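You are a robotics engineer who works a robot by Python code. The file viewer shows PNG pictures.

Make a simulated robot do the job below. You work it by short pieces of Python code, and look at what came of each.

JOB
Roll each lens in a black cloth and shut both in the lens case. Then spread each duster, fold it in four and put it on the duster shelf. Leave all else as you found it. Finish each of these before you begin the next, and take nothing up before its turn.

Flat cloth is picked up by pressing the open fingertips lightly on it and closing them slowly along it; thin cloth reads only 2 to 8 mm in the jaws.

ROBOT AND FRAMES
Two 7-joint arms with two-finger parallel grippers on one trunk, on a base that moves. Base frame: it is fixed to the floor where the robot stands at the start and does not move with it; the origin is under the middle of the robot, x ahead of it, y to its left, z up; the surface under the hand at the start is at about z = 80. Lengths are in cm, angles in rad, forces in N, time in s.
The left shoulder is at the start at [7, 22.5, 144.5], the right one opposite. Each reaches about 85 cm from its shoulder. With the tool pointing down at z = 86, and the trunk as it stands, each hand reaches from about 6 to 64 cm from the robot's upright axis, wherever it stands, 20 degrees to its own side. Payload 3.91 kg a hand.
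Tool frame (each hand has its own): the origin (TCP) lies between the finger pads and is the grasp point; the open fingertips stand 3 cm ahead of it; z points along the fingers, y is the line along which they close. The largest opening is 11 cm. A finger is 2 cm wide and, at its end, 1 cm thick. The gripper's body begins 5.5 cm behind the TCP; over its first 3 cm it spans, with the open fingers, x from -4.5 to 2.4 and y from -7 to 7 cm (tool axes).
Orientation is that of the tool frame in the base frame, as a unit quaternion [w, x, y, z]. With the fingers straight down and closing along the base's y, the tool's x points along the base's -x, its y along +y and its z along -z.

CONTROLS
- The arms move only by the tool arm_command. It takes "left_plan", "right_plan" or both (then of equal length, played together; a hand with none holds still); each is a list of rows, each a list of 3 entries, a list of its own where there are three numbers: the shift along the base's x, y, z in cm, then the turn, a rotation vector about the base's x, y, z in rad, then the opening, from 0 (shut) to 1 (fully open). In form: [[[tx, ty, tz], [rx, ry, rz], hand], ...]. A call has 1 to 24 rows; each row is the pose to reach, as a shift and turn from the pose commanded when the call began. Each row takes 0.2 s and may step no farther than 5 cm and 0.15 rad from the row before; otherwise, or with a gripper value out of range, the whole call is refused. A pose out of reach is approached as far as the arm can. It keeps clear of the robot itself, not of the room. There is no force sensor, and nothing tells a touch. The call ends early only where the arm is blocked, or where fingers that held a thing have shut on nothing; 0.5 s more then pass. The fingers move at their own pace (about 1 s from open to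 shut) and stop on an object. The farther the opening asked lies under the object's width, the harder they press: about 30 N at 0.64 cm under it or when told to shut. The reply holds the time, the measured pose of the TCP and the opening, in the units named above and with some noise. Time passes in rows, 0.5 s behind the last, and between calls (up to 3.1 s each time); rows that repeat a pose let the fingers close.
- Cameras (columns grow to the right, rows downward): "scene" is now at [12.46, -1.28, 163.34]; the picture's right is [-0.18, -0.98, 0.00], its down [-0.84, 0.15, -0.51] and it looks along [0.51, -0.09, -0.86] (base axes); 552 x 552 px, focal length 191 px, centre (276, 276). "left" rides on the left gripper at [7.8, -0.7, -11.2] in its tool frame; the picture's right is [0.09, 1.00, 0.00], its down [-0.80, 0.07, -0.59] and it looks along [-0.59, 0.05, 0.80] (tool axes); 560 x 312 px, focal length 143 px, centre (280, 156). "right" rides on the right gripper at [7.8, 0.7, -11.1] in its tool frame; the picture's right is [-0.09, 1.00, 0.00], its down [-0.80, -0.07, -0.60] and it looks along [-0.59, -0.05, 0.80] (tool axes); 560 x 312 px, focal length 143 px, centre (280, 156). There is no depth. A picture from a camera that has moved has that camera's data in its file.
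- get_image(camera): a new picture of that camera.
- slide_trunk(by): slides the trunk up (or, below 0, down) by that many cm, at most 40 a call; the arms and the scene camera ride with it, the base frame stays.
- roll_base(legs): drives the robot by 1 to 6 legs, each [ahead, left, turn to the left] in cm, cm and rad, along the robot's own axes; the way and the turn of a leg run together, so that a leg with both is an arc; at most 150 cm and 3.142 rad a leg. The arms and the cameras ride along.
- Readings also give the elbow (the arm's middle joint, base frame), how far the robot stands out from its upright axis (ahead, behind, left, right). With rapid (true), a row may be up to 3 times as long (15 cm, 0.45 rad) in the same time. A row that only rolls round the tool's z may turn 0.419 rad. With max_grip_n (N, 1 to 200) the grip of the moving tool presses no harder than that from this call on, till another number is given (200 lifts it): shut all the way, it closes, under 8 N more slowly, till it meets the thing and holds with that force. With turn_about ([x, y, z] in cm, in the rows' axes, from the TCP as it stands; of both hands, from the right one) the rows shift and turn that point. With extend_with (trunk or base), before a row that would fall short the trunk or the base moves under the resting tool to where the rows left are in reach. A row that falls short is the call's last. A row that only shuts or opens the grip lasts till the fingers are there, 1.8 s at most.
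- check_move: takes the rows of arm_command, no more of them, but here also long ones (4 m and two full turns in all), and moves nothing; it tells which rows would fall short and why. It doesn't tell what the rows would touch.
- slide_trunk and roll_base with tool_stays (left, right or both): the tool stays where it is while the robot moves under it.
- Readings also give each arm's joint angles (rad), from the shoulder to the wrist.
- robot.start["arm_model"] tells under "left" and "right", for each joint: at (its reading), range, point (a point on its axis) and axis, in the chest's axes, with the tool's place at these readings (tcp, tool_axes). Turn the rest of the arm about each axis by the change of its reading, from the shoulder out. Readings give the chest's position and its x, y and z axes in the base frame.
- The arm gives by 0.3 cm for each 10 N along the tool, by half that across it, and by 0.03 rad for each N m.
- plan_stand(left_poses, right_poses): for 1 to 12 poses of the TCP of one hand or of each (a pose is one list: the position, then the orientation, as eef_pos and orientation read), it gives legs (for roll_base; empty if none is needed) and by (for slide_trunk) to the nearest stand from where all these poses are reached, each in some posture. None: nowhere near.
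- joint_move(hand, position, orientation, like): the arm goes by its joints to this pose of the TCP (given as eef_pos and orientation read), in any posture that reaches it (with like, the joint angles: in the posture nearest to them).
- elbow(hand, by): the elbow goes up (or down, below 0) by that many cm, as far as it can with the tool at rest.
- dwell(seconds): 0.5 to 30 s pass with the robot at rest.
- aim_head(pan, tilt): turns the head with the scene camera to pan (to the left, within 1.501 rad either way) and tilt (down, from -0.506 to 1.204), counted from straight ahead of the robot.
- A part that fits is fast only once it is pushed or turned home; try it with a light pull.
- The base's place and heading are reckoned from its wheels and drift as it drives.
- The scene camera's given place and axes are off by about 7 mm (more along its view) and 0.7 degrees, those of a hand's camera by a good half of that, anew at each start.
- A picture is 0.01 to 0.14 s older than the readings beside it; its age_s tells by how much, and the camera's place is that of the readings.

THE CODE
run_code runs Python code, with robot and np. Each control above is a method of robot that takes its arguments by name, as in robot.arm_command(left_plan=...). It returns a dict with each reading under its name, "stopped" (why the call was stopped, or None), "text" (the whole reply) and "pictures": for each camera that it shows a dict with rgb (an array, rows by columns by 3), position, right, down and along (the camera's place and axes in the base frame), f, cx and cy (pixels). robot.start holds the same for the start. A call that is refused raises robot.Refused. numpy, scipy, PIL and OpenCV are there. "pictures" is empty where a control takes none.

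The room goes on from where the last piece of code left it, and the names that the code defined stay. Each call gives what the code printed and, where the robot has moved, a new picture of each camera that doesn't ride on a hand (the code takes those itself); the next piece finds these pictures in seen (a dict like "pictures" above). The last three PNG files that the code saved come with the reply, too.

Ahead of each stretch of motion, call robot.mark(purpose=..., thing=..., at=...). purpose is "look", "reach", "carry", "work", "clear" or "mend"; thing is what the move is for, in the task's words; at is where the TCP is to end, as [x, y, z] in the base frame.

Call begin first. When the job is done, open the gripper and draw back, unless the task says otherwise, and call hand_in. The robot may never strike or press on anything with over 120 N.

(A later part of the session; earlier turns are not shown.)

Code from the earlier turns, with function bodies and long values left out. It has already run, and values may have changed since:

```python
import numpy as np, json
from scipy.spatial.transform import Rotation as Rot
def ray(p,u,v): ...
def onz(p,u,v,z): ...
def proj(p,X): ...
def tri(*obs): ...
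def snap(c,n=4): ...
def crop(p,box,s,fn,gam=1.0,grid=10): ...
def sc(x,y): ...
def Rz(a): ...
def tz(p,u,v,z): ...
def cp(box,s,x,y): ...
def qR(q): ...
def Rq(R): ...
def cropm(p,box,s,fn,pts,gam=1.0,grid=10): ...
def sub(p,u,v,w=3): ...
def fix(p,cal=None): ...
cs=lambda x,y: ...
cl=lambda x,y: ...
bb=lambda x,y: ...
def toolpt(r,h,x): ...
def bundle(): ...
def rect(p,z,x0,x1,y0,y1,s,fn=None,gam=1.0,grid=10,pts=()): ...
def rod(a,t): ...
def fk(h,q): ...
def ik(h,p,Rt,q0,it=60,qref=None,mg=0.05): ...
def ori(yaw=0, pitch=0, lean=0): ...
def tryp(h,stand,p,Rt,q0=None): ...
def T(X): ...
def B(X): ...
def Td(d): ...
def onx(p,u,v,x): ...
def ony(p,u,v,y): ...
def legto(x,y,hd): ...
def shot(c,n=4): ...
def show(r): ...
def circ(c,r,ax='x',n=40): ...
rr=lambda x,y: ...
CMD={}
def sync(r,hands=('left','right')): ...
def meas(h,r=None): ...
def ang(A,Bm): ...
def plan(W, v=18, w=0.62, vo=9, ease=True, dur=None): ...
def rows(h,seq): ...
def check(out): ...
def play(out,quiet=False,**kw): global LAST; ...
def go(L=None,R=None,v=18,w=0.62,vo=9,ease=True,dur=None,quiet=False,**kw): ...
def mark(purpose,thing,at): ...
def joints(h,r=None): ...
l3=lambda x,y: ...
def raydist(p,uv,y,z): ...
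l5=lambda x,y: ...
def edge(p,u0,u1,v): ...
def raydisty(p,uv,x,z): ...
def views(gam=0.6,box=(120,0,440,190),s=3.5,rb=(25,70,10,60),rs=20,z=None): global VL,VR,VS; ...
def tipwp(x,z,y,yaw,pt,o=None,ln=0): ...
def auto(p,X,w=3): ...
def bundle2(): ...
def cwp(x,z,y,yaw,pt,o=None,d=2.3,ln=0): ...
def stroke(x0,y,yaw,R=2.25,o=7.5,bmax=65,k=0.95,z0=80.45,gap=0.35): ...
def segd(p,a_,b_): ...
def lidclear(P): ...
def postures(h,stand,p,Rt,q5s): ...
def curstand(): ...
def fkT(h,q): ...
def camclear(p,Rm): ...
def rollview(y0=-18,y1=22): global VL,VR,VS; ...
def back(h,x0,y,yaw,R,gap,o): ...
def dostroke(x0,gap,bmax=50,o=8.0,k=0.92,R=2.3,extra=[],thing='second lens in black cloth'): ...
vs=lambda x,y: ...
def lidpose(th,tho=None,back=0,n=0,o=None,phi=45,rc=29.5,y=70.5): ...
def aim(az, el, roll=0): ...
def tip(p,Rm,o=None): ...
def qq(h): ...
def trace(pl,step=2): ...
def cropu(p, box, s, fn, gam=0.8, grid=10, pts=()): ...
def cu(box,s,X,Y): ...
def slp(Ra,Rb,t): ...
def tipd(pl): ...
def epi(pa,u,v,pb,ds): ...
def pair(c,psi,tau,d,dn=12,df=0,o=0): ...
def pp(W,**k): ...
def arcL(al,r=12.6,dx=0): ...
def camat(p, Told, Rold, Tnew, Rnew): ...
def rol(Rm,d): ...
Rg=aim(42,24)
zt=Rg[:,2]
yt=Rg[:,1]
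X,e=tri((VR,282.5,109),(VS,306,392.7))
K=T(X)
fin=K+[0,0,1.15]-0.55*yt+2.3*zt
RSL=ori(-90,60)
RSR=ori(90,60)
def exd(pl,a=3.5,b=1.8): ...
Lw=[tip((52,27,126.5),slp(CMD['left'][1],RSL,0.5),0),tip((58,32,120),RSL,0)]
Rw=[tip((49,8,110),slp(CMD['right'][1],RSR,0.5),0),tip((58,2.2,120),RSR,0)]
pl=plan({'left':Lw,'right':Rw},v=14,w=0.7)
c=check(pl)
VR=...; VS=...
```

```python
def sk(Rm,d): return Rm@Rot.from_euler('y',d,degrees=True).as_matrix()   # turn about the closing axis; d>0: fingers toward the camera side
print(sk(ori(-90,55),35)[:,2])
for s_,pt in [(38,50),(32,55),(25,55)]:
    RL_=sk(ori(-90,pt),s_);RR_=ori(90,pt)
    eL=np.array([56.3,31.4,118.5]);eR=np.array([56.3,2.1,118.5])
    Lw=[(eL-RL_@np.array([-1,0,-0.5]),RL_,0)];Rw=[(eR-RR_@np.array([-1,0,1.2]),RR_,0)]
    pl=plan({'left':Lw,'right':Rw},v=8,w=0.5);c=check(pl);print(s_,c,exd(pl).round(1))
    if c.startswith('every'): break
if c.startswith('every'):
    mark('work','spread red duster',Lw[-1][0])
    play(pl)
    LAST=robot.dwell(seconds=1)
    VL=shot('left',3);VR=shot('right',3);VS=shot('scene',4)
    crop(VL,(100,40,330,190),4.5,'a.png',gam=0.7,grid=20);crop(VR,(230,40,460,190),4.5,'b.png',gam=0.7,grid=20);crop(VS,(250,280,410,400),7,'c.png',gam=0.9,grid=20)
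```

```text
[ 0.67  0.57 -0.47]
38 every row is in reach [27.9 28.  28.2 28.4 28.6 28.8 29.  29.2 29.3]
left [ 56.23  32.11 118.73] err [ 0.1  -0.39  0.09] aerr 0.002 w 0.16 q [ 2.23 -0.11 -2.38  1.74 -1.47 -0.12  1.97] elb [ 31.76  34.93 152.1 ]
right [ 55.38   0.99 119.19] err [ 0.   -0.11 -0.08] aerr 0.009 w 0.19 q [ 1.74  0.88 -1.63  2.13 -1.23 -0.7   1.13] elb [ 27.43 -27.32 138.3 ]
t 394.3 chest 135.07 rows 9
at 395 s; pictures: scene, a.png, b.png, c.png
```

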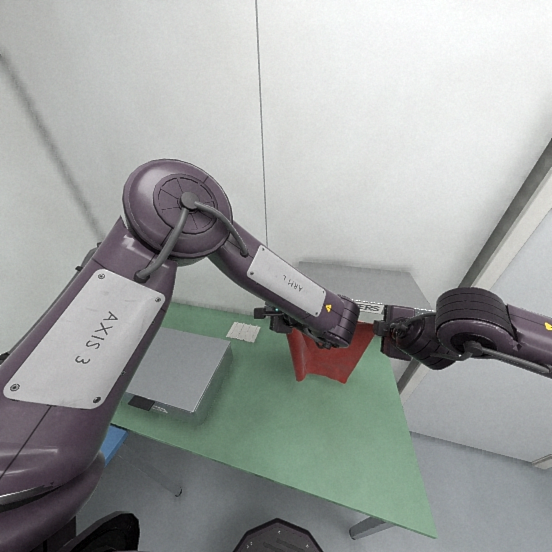

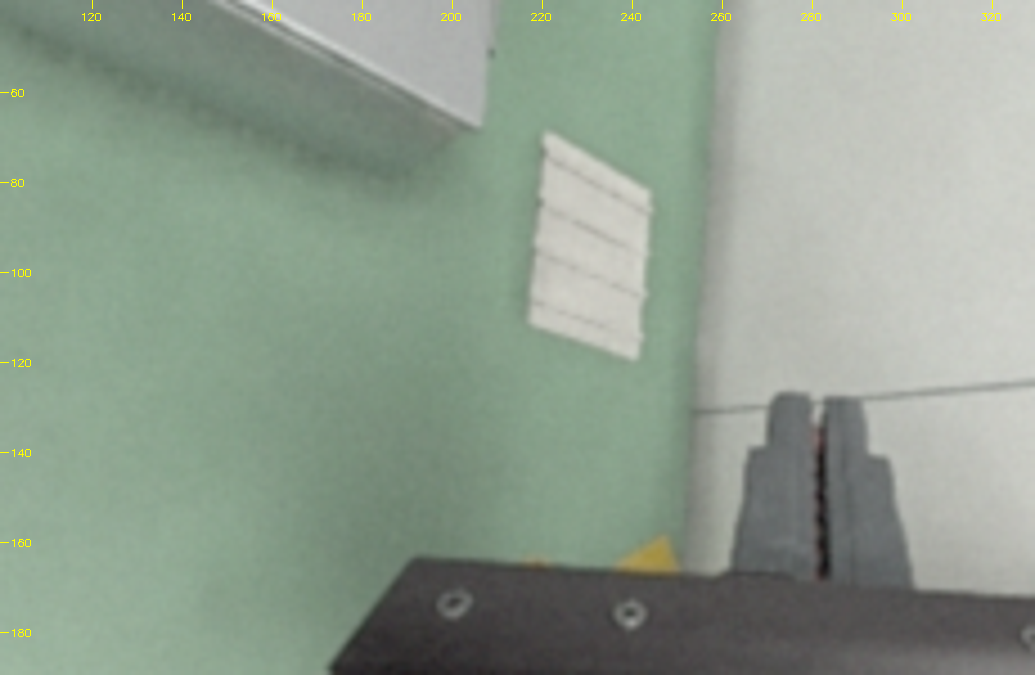

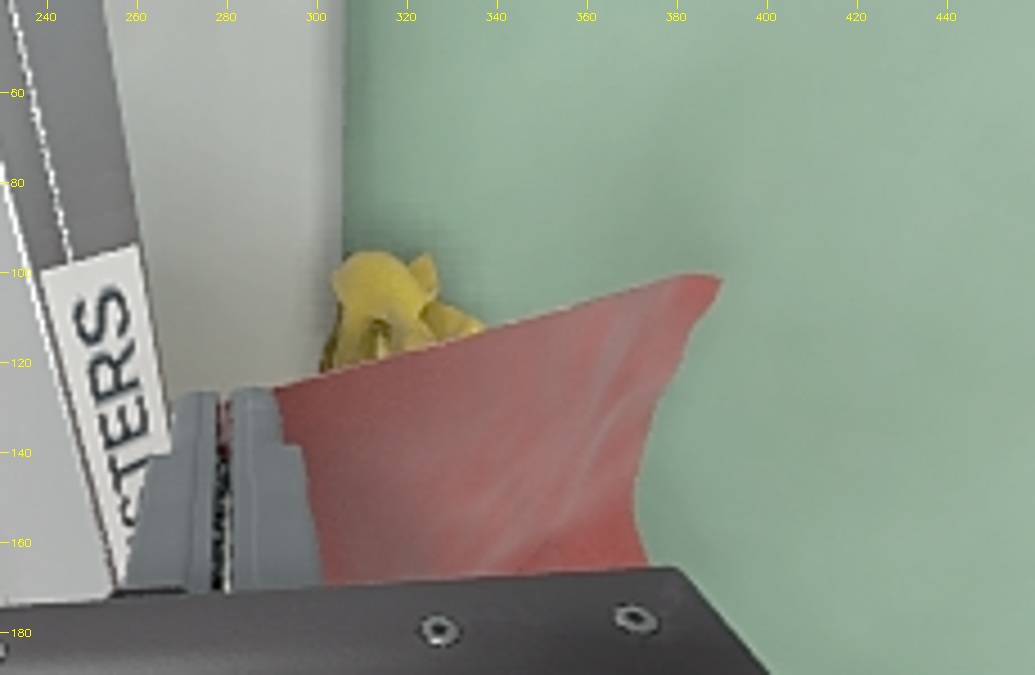

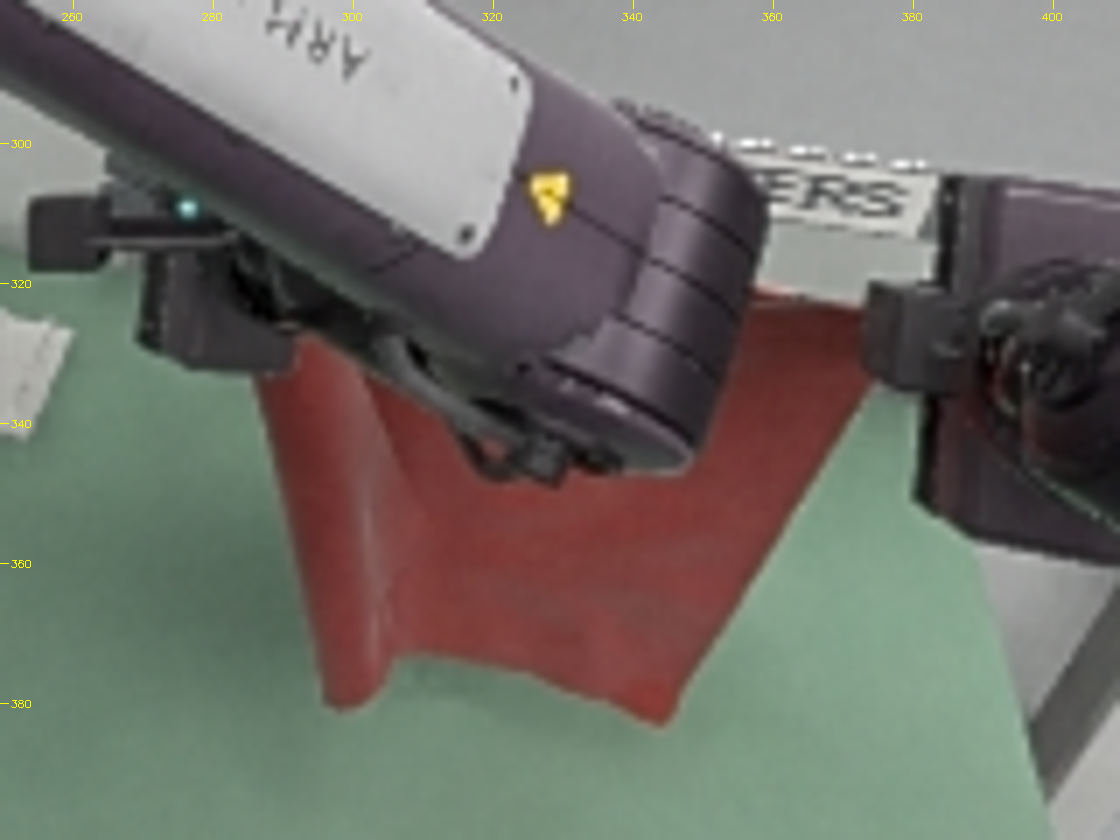

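```python
RL_=rol(aim(-65,22),160);RR_=ori(90,55)
eL=np.array([56,31.2,119.5]);eR=np.array([56.3,2.1,119.5])
Rm_=ori(-90,62)
Lw=[(eL+[0,-0.8,0]-Rm_@np.array([-1,0,-0.5]),Rm_,0),(eL-RL_@np.array([-1,0,-0.5]),RL_,0)]
Rw=[(eR-RR_@np.array([-1,0,1.2]),RR_,0)]*2
pl=plan({'left':Lw,'right':Rw},v=10,w=0.65);c=check(pl);print(len(pl['left']),c,exd(pl).round(1))
if c.startswith('every'):
    mark('mend','spread red duster',Lw[-1][0])
    play(pl)
    LAST=robot.dwell(seconds=1)
    VL=shot('left',3);VR=shot('right',3);VS=shot('scene',5)
    crop(VL,(160,40,400,190),4.5,'a.png',gam=0.7,grid=20);crop(VR,(230,40,460,190),4.5,'b.png',gam=0.7,grid=20);crop(VS,(250,280,410,400),7,'c.png',gam=0.9,grid=20)
```

```text
23 every row is in reach [29.2 29.  28.8 28.6 28.4 28.3 28.3 28.2 28.2 28.2 28.2 28.2 28.3 28.3 28.4 28.5 28.6 28.7 28.8 28.9 29.  29.1 29.1]
left [ 56.66  30.52 120.24] err [ 0.01 -0.09  0.06] aerr 0.006 w 0.16 q [ 1.89  1.16 -2.12  1.87 -0.12  0.43 -1.36] elb [ 20.84  66.37 138.5 ]
right [ 55.34   1.03 120.16] err [ 0.02 -0.07 -0.03] aerr 0.007 w 0.19 q [ 1.73  0.91 -1.64  2.17 -1.18 -0.79  1.11] elb [ 26.84 -27.94 138.3 ]
t 401.2 chest 135.26 rows 23
at 402 s; pictures: scene, a.png, b.png, c.png
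```

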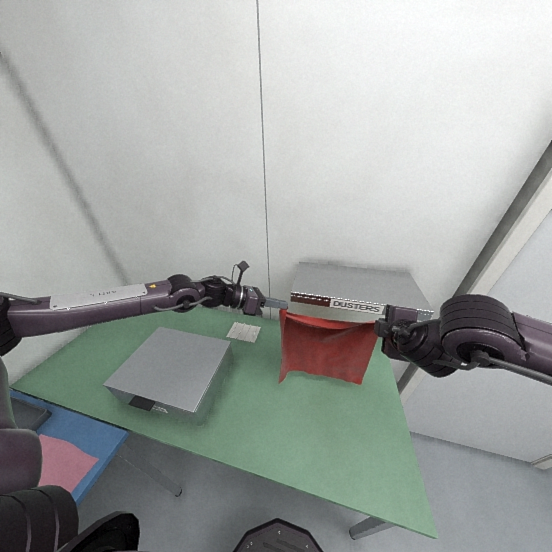

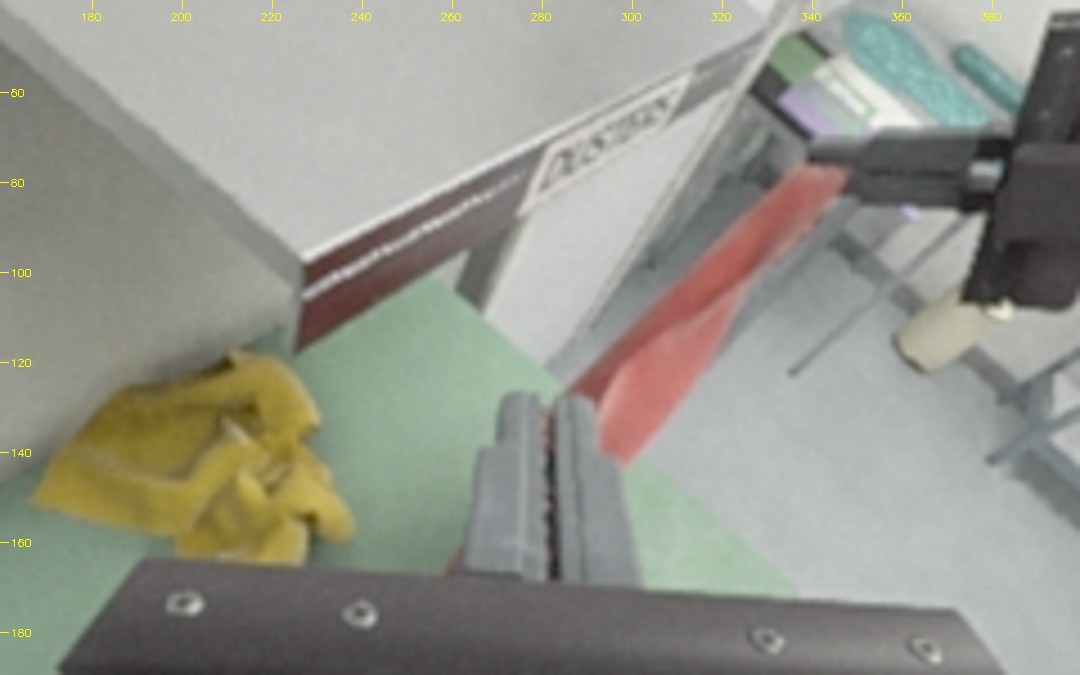

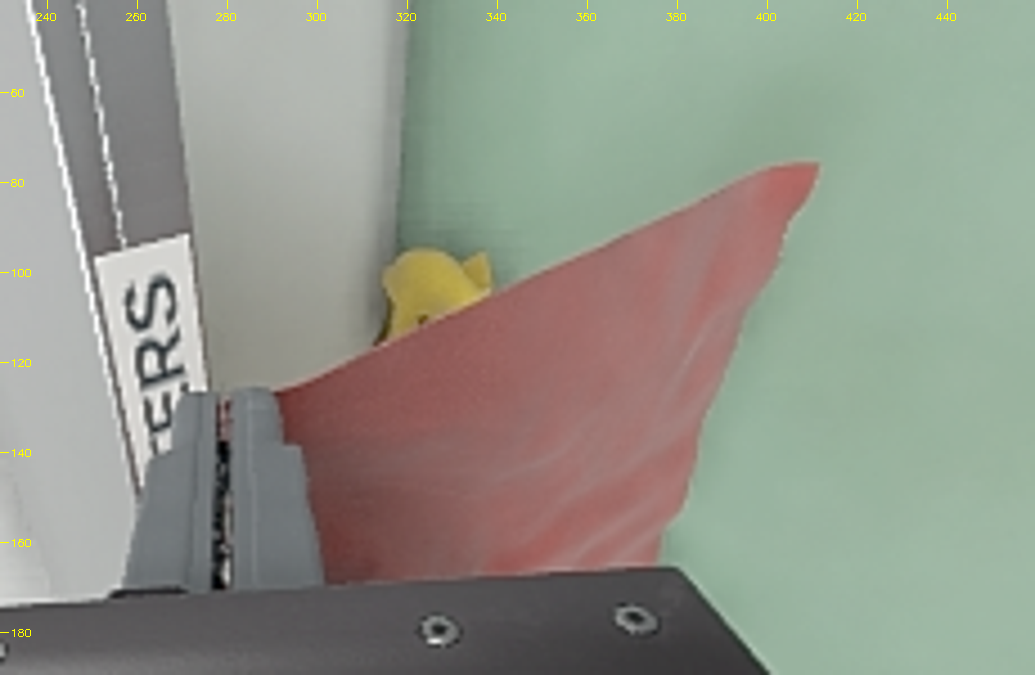

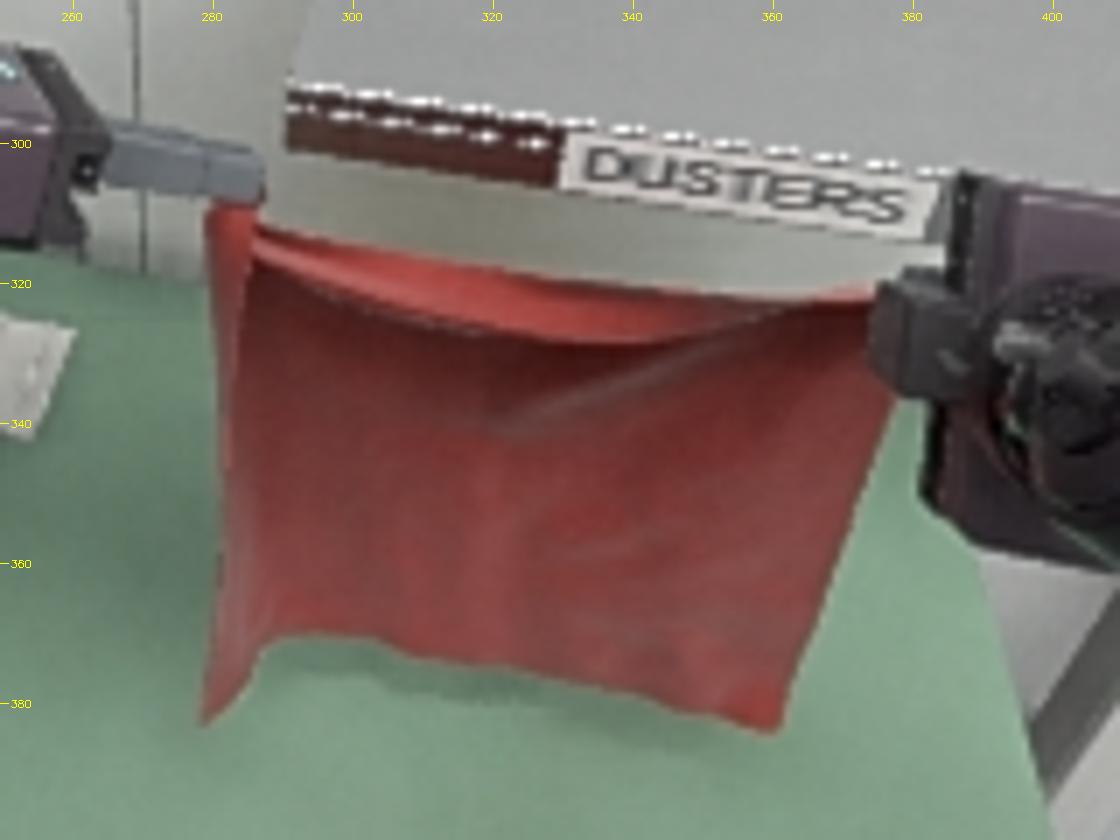

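```python
RL_=rol(aim(-112,35),195);RR_=sk(ori(90,55),-8)
eL=np.array([56,30.6,117.5]);eR=np.array([56,0.6,117.5])
def wl(e,Rm,o=0): return (np.array(e,float)-Rm@np.array([-1,0,-0.5]),Rm,o)
def wr(e,Rm,o=0): return (np.array(e,float)-Rm@np.array([-1,0,1.2]),Rm,o)
Lw=[wl(eL,RL_)];Rw=[wr(eR,RR_)]
pl=plan({'left':Lw,'right':Rw},v=10,w=0.6);c=check(pl);print(len(pl['left']),c,exd(pl).round(1))
if c.startswith('every'):
    mark('mend','spread red duster',Lw[-1][0])
    play(pl)
    LAST=robot.dwell(seconds=1)
    VL=shot('left',3);VR=shot('right',3);VS=shot('scene',5)
    crop(VL,(160,40,400,190),4.5,'a.png',gam=0.7,grid=20);crop(VR,(230,40,460,190),4.5,'b.png',gam=0.7,grid=20);crop(VS,(250,280,410,400),7,'c.png',gam=0.9,grid=20)
```

```text
13 every row is in reach [29.1 29.3 29.4 29.5 29.6 29.7 29.8 29.8 29.9 29.9 30.  30.  30. ]
left [ 55.42  29.7  118.02] err [ 0.02 -0.1   0.02] aerr 0.003 w 0.16 q [ 2.01  0.65 -2.4   1.36 -0.18  1.26 -2.33] elb [ 30.53  56.57 144.3 ]
right [ 55.18  -0.56 118.1 ] err [ 0.04 -0.01 -0.  ] aerr 0.005 w 0.19 q [ 1.65  1.13 -1.68  2.21 -0.8  -0.7   0.73] elb [ 21.65 -31.7  136.1 ]
t 405.9 chest 135.15 rows 13
at 407 s; pictures: scene, a.png, b.png, c.png
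```

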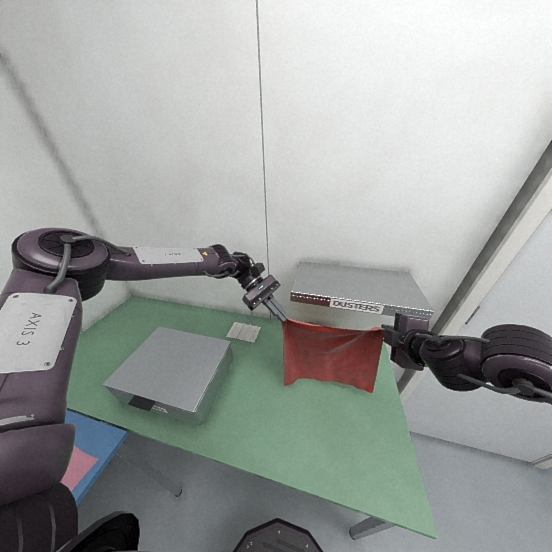

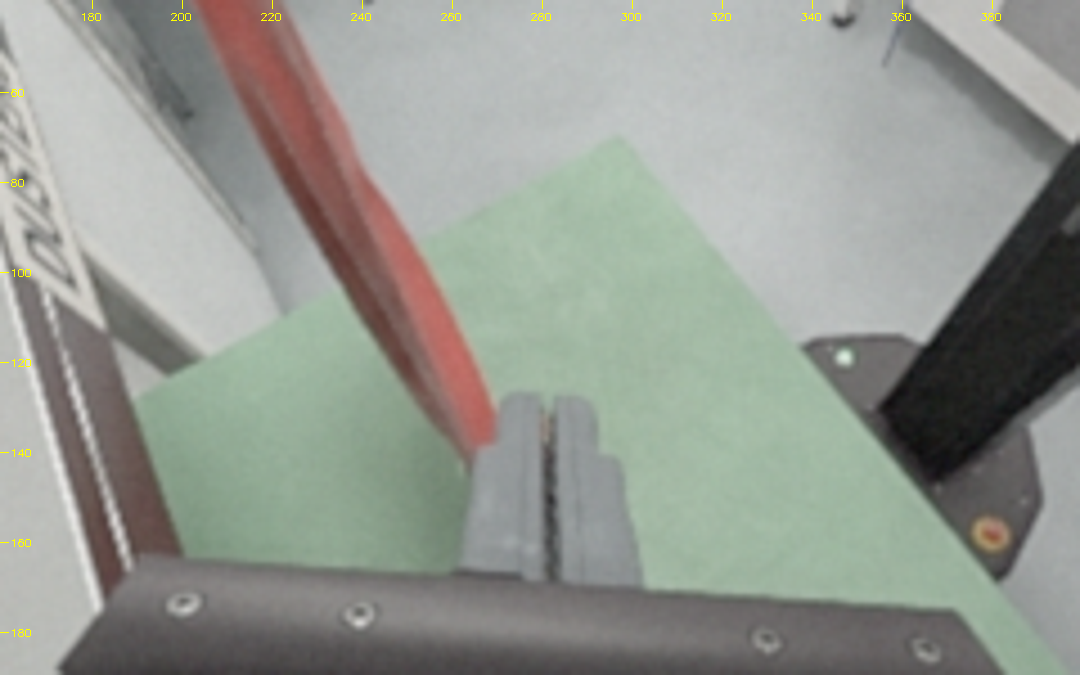

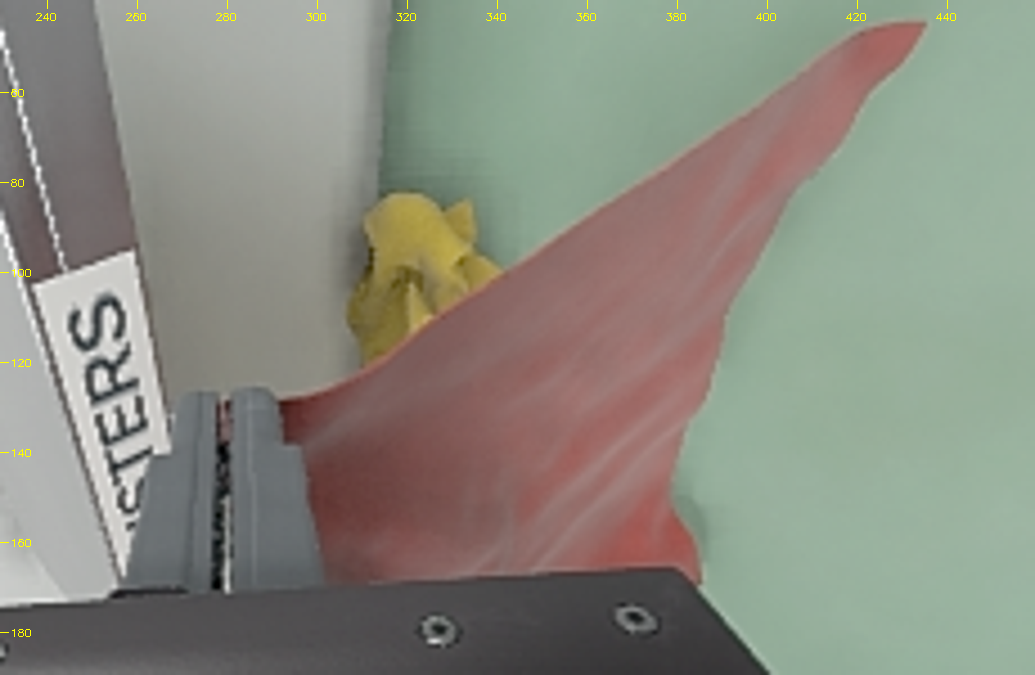

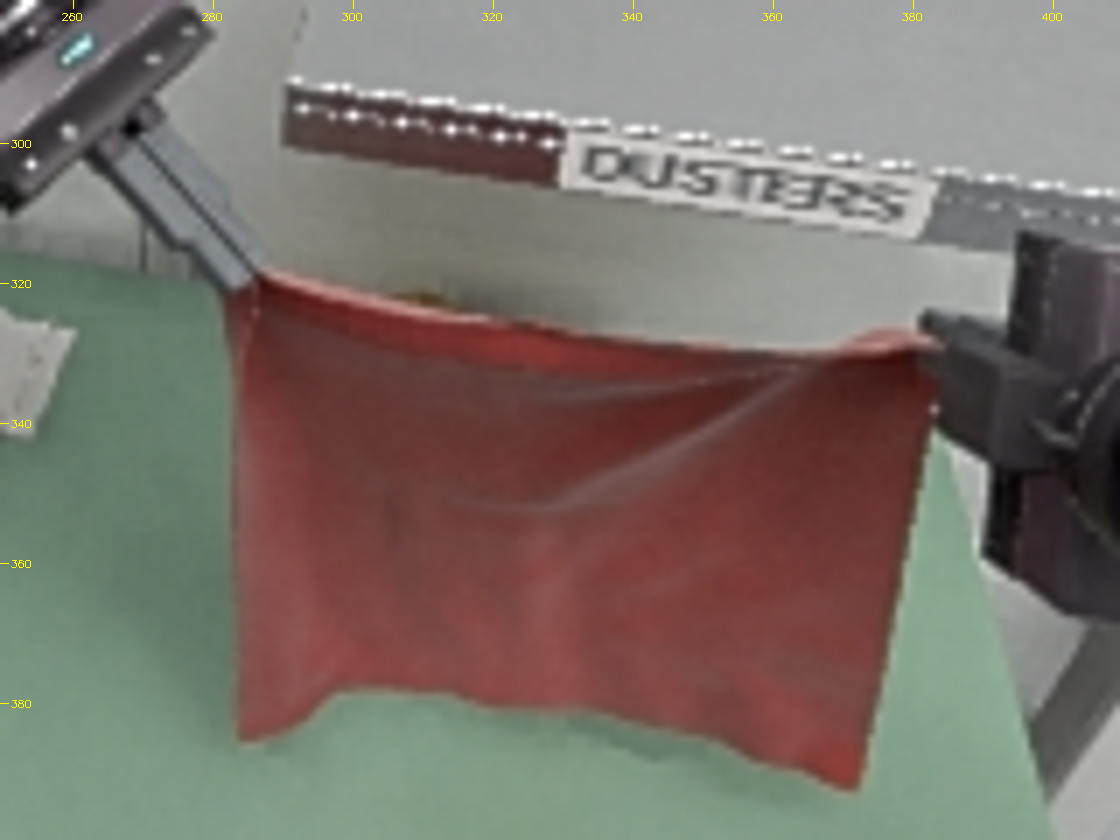

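```python
path=[(58.5,114),(56.5,109.5),(48.5,101),(38,90.5),(30.5,84)]
yo=[-0.5,-1,-1.3,-1.5,-1.5]
RL2=rol(aim(-108,42),195);RR2=sk(ori(90,42),-8)
Lw=[wl((x,30.9+d,z),slp(RL_,RL2,min(1,i/3))) for i,((x,z),d) in enumerate(zip(path,yo))]
Rw=[wr((x,0.5+d,z),slp(RR_,RR2,min(1,i/3))) for i,((x,z),d) in enumerate(zip(path,yo))]
pl=plan({'left':Lw,'right':Rw},v=14);c=check(pl);print(len(pl['left']),c)
print([ (s[0]-19*s[1][:,2]).round(0).tolist() for s in pl['left']][::4], (Lw[-1][0]+3*Lw[-1][1][:,2]))
if c.startswith('every'):
    mark('work','spread red duster',Lw[-1][0])
    play(pl)
    VL=shot('left',3);VR=shot('right',3);VS=shot('scene',5)
    crop(VL,(100,0,400,190),3.5,'a.png',gam=0.7,grid=20);crop(VR,(160,40,400,190),4.5,'b.png',gam=0.7,grid=20);rect(VS,80,22,66,-10,42,18,'c.png',gam=0.9,grid=5)
```

```text
19 every row is in reach
[[62.0, 44.0, 128.0], [60.0, 43.0, 120.0], [52.0, 43.0, 113.0], [45.0, 42.0, 106.0], [37.0, 42.0, 99.0]] [29.25 26.39 82.38]
left [29.89 28.45 84.39] err [-0.04 -0.06  0.01] aerr 0.009 w 0.16 q [ 1.28  0.81 -2.4   1.71 -0.15  0.42 -2.89] elb [ 27.76  60.35 127.4 ]
right [29.71 -2.22 84.8 ] err [-0.09 -0.06  0.02] aerr 0.005 w 0.19 q [ 0.61  1.03 -2.15  2.02  0.92 -0.7  -0.46] elb [ 15.82 -30.35 120.7 ]
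t 411.2 chest 135.06 rows 19
at 411 s; pictures: scene, a.png, b.png, c.png
```

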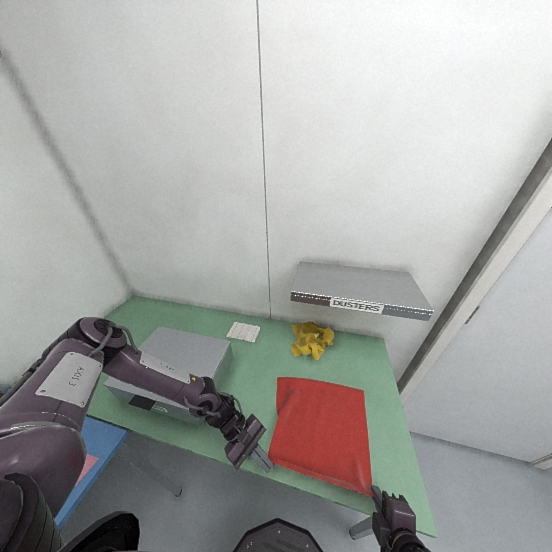

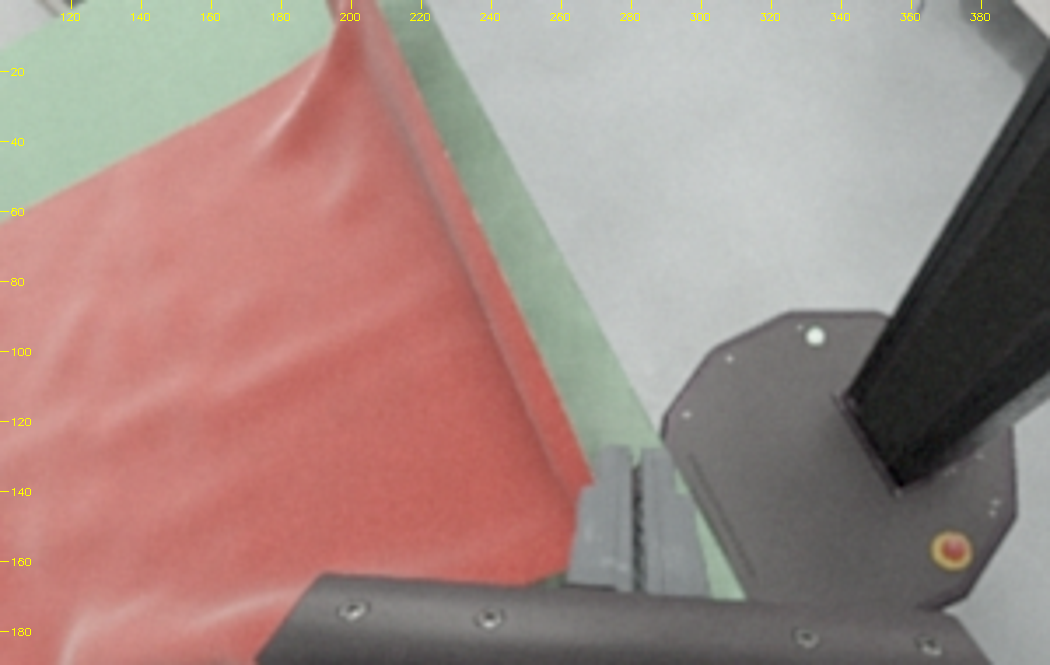

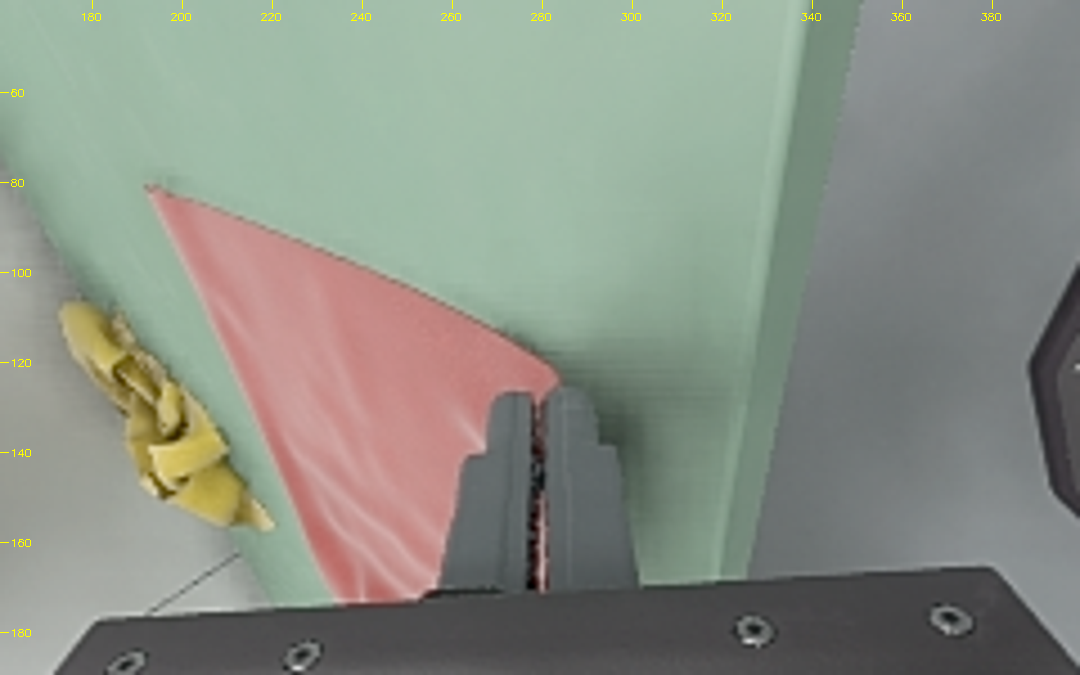

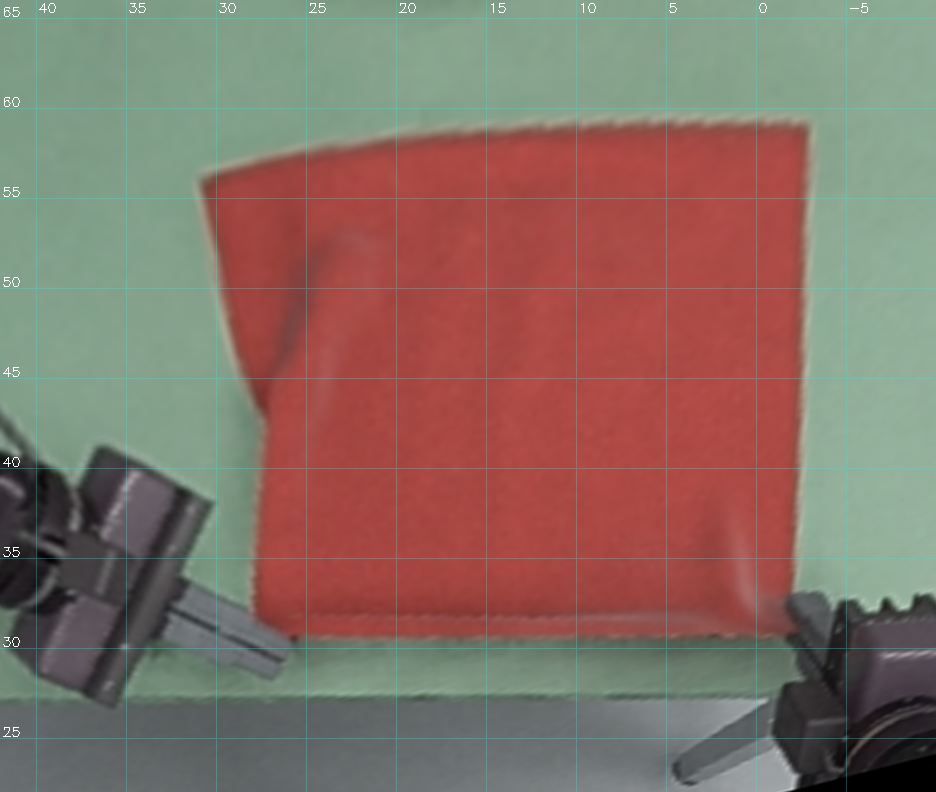

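```python
path=[(41,94,-1.5),(54,107,-1.2),(55,109,-1.2),(50,106,-2.2),(43,99.5,-3.4),(38,94.5,-4)]
RLa=rol(aim(-112,32),200)
Lw=[wl((x,30.9+d,z),RLa if i else slp(RL2,RLa,0.5)) for i,(x,z,d) in enumerate(path)]
Rw=[wr((x,0.5+d,z),sk(ori(90,[45,50,50,45,35,28][i]),-8)) for i,(x,z,d) in enumerate(path)]
pl=plan({'left':Lw,'right':Rw},v=16);c=check(pl);print(len(pl['left']),c)
if c.startswith('every'):
    mark('mend','spread red duster',Lw[-1][0])
    play(pl)
    VL=shot('left',3);VR=shot('right',3);VS=shot('scene',5)
    crop(VL,(100,0,400,190),3.5,'a.png',gam=0.7,grid=20);crop(VR,(160,40,400,190),4.5,'b.png',gam=0.7,grid=20);rect(VS,80,22,66,-10,42,18,'c.png',gam=0.9,grid=5)
```

```text
21 every row is in reach
left [37.29 26.08 95.11] err [-0.05 -0.09  0.08] aerr 0.002 w 0.16 q [ 1.48  0.83 -2.29  1.71 -0.26  0.72 -2.86] elb [ 28.75  60.59 131.9 ]
right [37.49 -4.7  95.42] err [-0.01 -0.05 -0.01] aerr 0.002 w 0.19 q [ 0.99  1.35 -1.71  2.29 -0.48 -0.71  0.41] elb [ 14.07 -34.16 130.2 ]
t 415.7 chest 135.1 rows 21
at 416 s; pictures: scene, a.png, b.png, c.png
```

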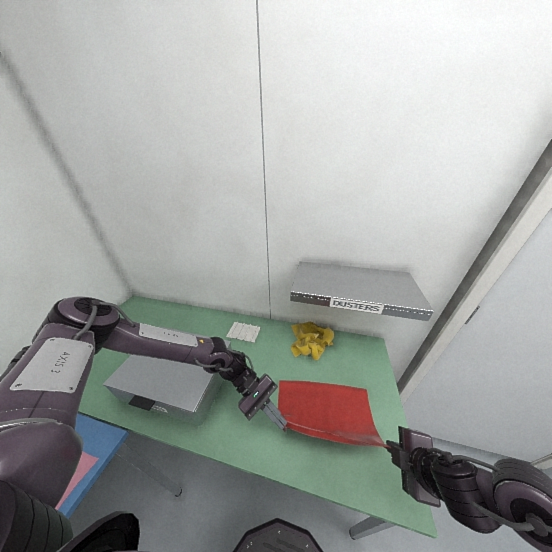

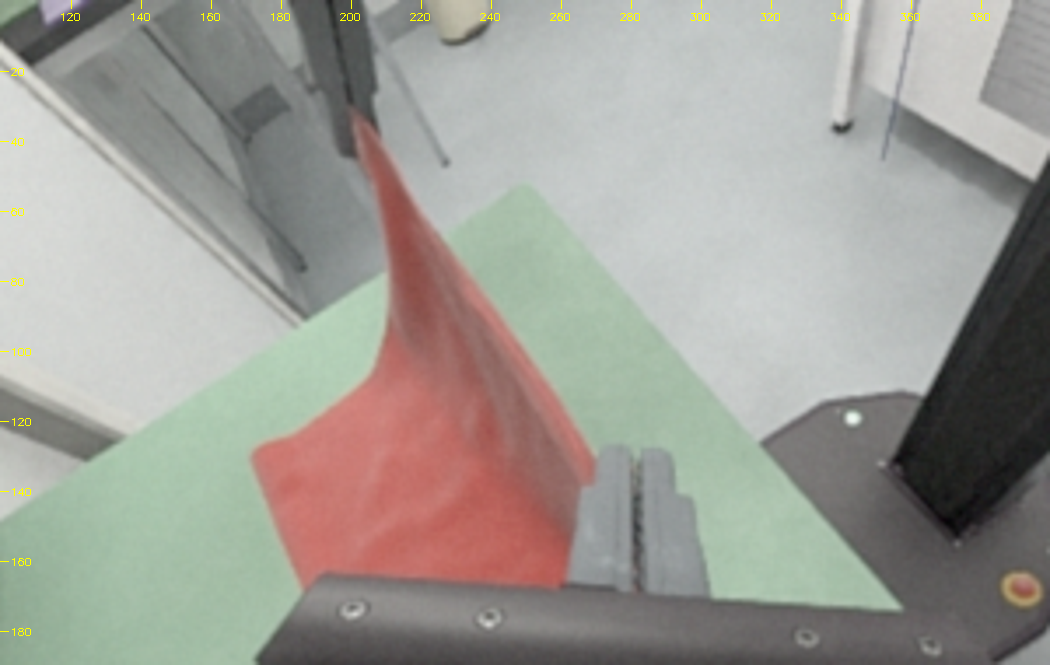

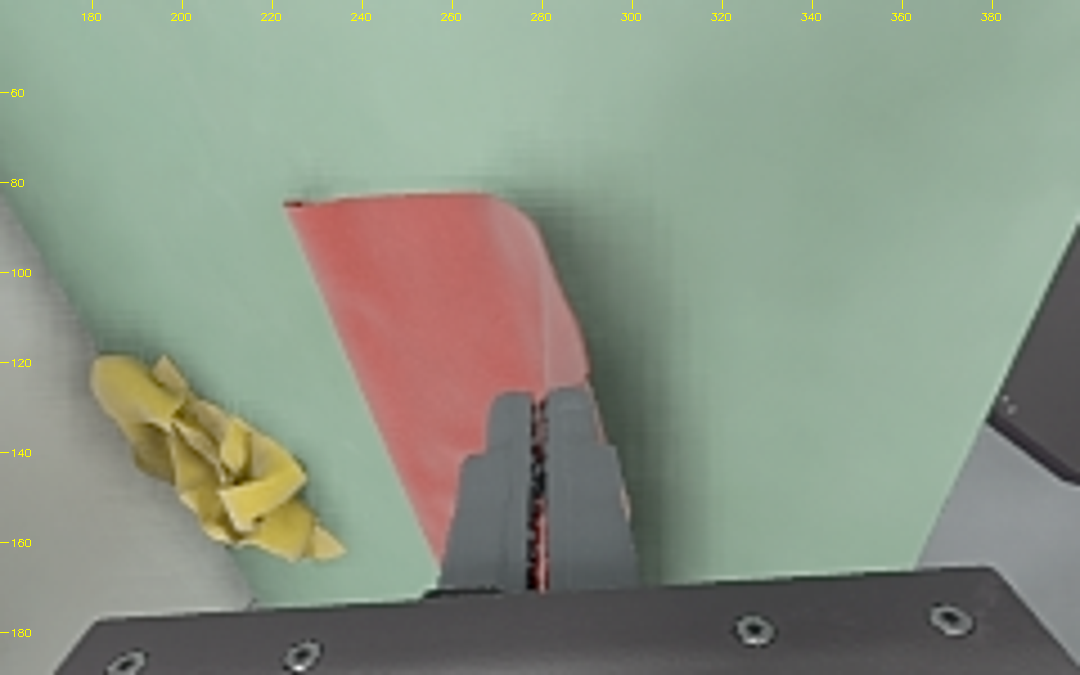

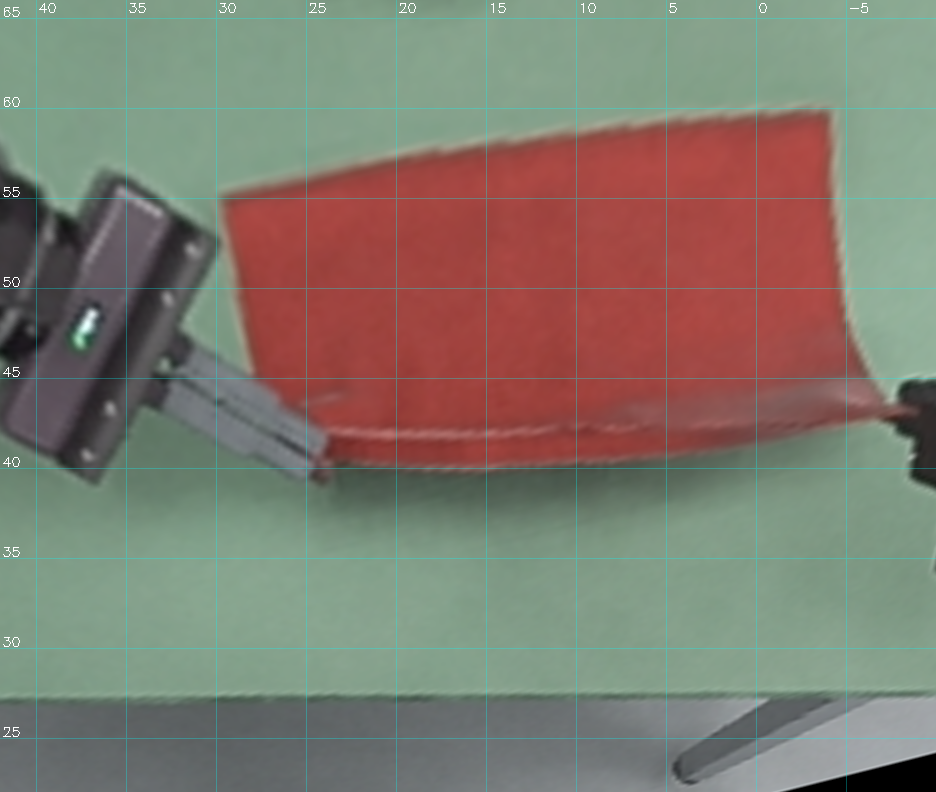

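```python
Z8=Rz(np.radians(8))
RLe=rol(aim(-104,42),195);RRe=Z8@ori(90,-12,18)
Lw=[wl((40.5,26.6,93.3),RLa),wl((47,27.0,89.3),slp(RLa,RLe,0.6)),wl((51.3,27.4,84.3),RLe)]
Rw=[wr((42.5,-3.7,93.8),slp(CMD['right'][1],RRe,0.35)),wr((50.5,-3.2,89.3),slp(CMD['right'][1],RRe,0.75)),wr((55.3,-2.8,84.1),RRe)]
pl=plan({'left':Lw,'right':Rw},v=11,w=0.5);c=check(pl);print(len(pl['left']),c,exd(pl).round(1))
if c.startswith('every'):
    mark('work','fold red duster',Lw[-1][0])
    play(pl)
    VL=shot('left',3);VR=shot('right',3);VS=shot('scene',5)
    crop(VL,(140,0,400,190),4,'a.png',gam=0.7,grid=20);crop(VR,(160,40,420,190),4,'b.png',gam=0.7,grid=20);rect(VS,80,32,66,-10,42,20,'c.png',gam=0.9,grid=5)
```

```text
13 every row is in reach [30.4 30.4 30.4 30.4 30.4 30.4 30.4 30.4 30.4 30.4 30.4 30.5 30.5]
left [50.79 26.36 84.67] err [-0.01 -0.11 -0.01] aerr 0.001 w 0.16 q [ 1.23  0.46 -2.2   1.02 -0.23  0.81 -2.69] elb [ 33.14  51.49 124.8 ]
right [55.76 -4.17 84.89] err [ 0.03 -0.1  -0.02] aerr 0.002 w 0.19 q [ 1.18  0.09 -2.18  0.22 -1.16  0.82  0.11] elb [ 34.47  -6.56 122.6 ]
t 419.8 chest 135.05 rows 13
at 420 s; pictures: scene, a.png, b.png, c.png
```

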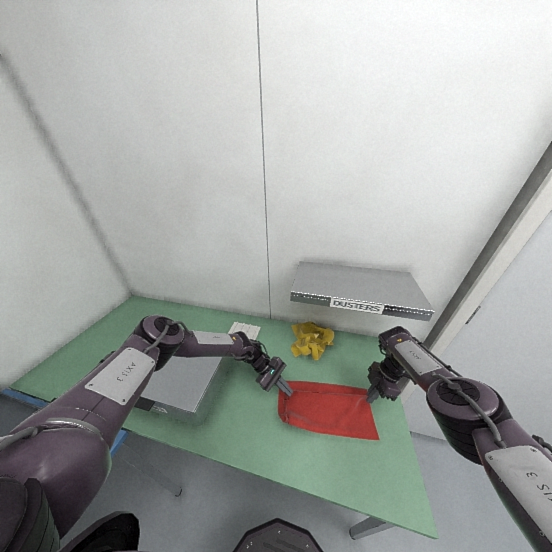

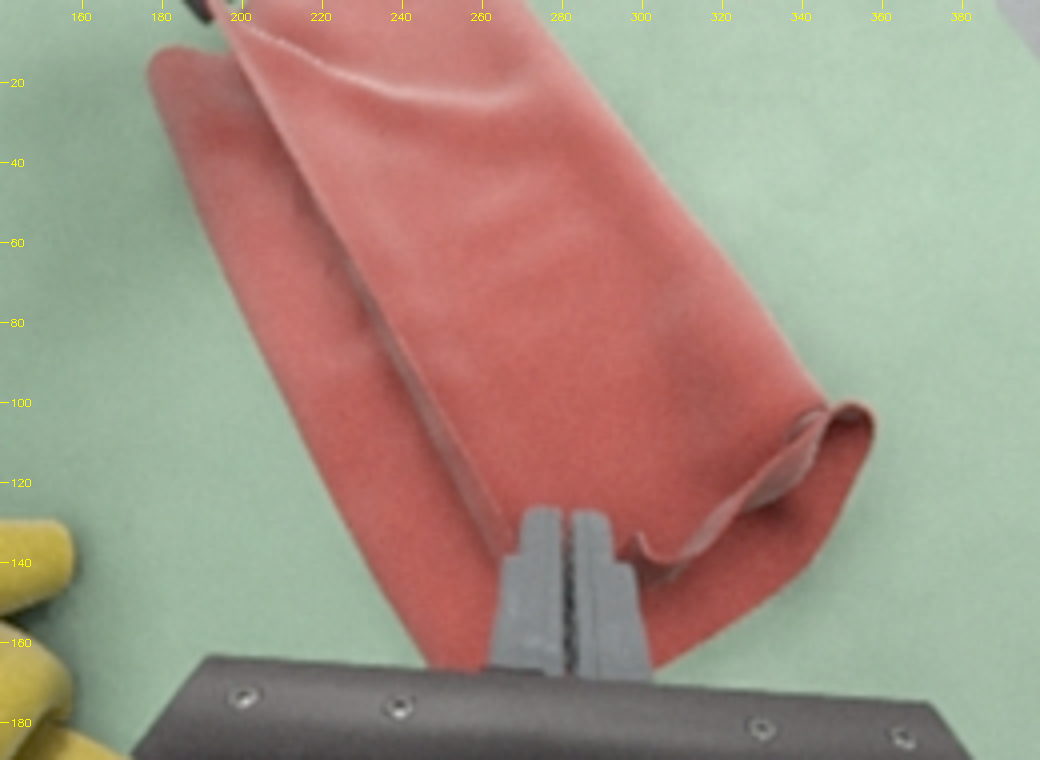

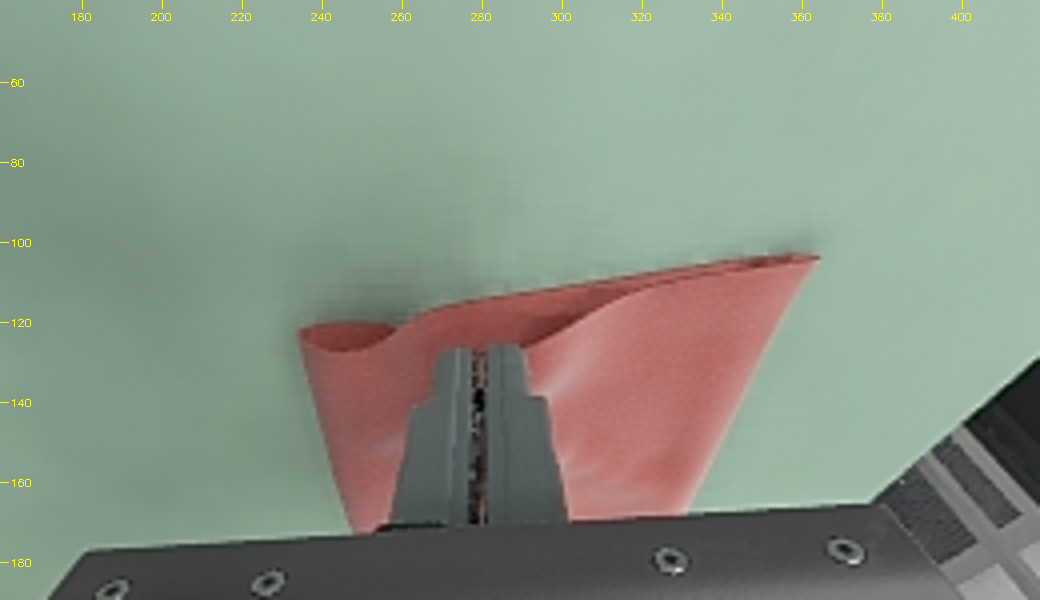

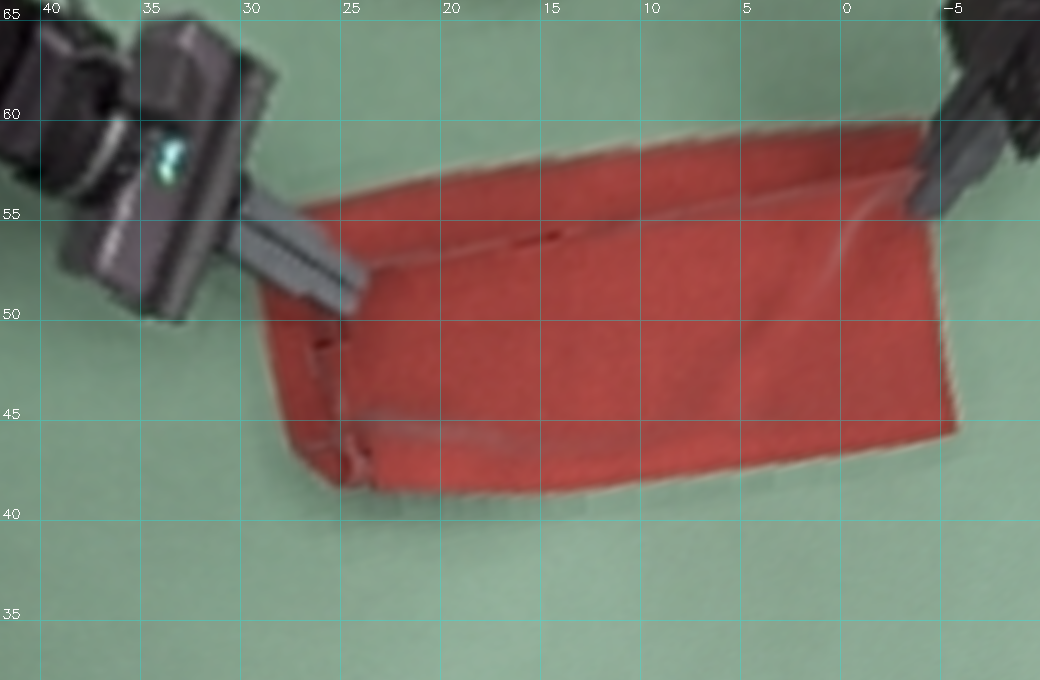

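```python
eL=np.array([51.6,27.6,83.2]);eR=np.array([55.3,-2.8,83.0]);RRe2=Z8@ori(90,-8,18)
Lw=[wl(eL,RLe),wl(eL+[1.2,0.2,0.2],RLe,2.8),wl(eL+[3,3,0.6],RLe,2.8),wl(eL+[3.5,6,5],RLe,3)]
Rw=[wr(eR,RRe2),wr(eR+[1.2,0.1,0.3],Z8@ori(90,-3,16),2.6),wr(eR+[2.6,0.2,1.2],Z8@ori(90,5,12),2.8),wr(eR+[2.6,0,6],Z8@ori(90,10,8),3)]
pl=plan({'left':Lw,'right':Rw},dur=[0.4,0.8,0.6,0.6],ease=False);c=check(pl);print(c)
if c.startswith('every'):
    mark('clear','fold red duster',Lw[-1][0])
    play(pl)
    VL=shot('left',3);VR=shot('right',3);VS=shot('scene',6)
    crop(VL,(160,0,420,190),4,'a.png',gam=0.7,grid=20);crop(VR,(160,40,420,190),4,'b.png',gam=0.7,grid=20);rect(VS,80,32,66,-10,42,20,'c.png',gam=0.9,grid=5)
```

```text
every row is in reach
left [54.59 32.61 88.57] err [-0.01 -0.07 -0.01] aerr 0.002 w 3.07 q [ 1.32  0.51 -2.26  0.93 -0.25  0.99 -2.71] elb [ 33.31  52.79 127.3 ]
right [57.83 -4.09 89.94] err [-0.03 -0.12 -0.09] aerr 0.002 w 2.88 q [ 1.13  0.66 -1.49  1.19 -1.04 -0.17  0.31] elb [ 29.79 -22.24 124.7 ]
t 423.7 chest 135.14 rows 12
at 424 s; pictures: scene, a.png, b.png, c.png
```

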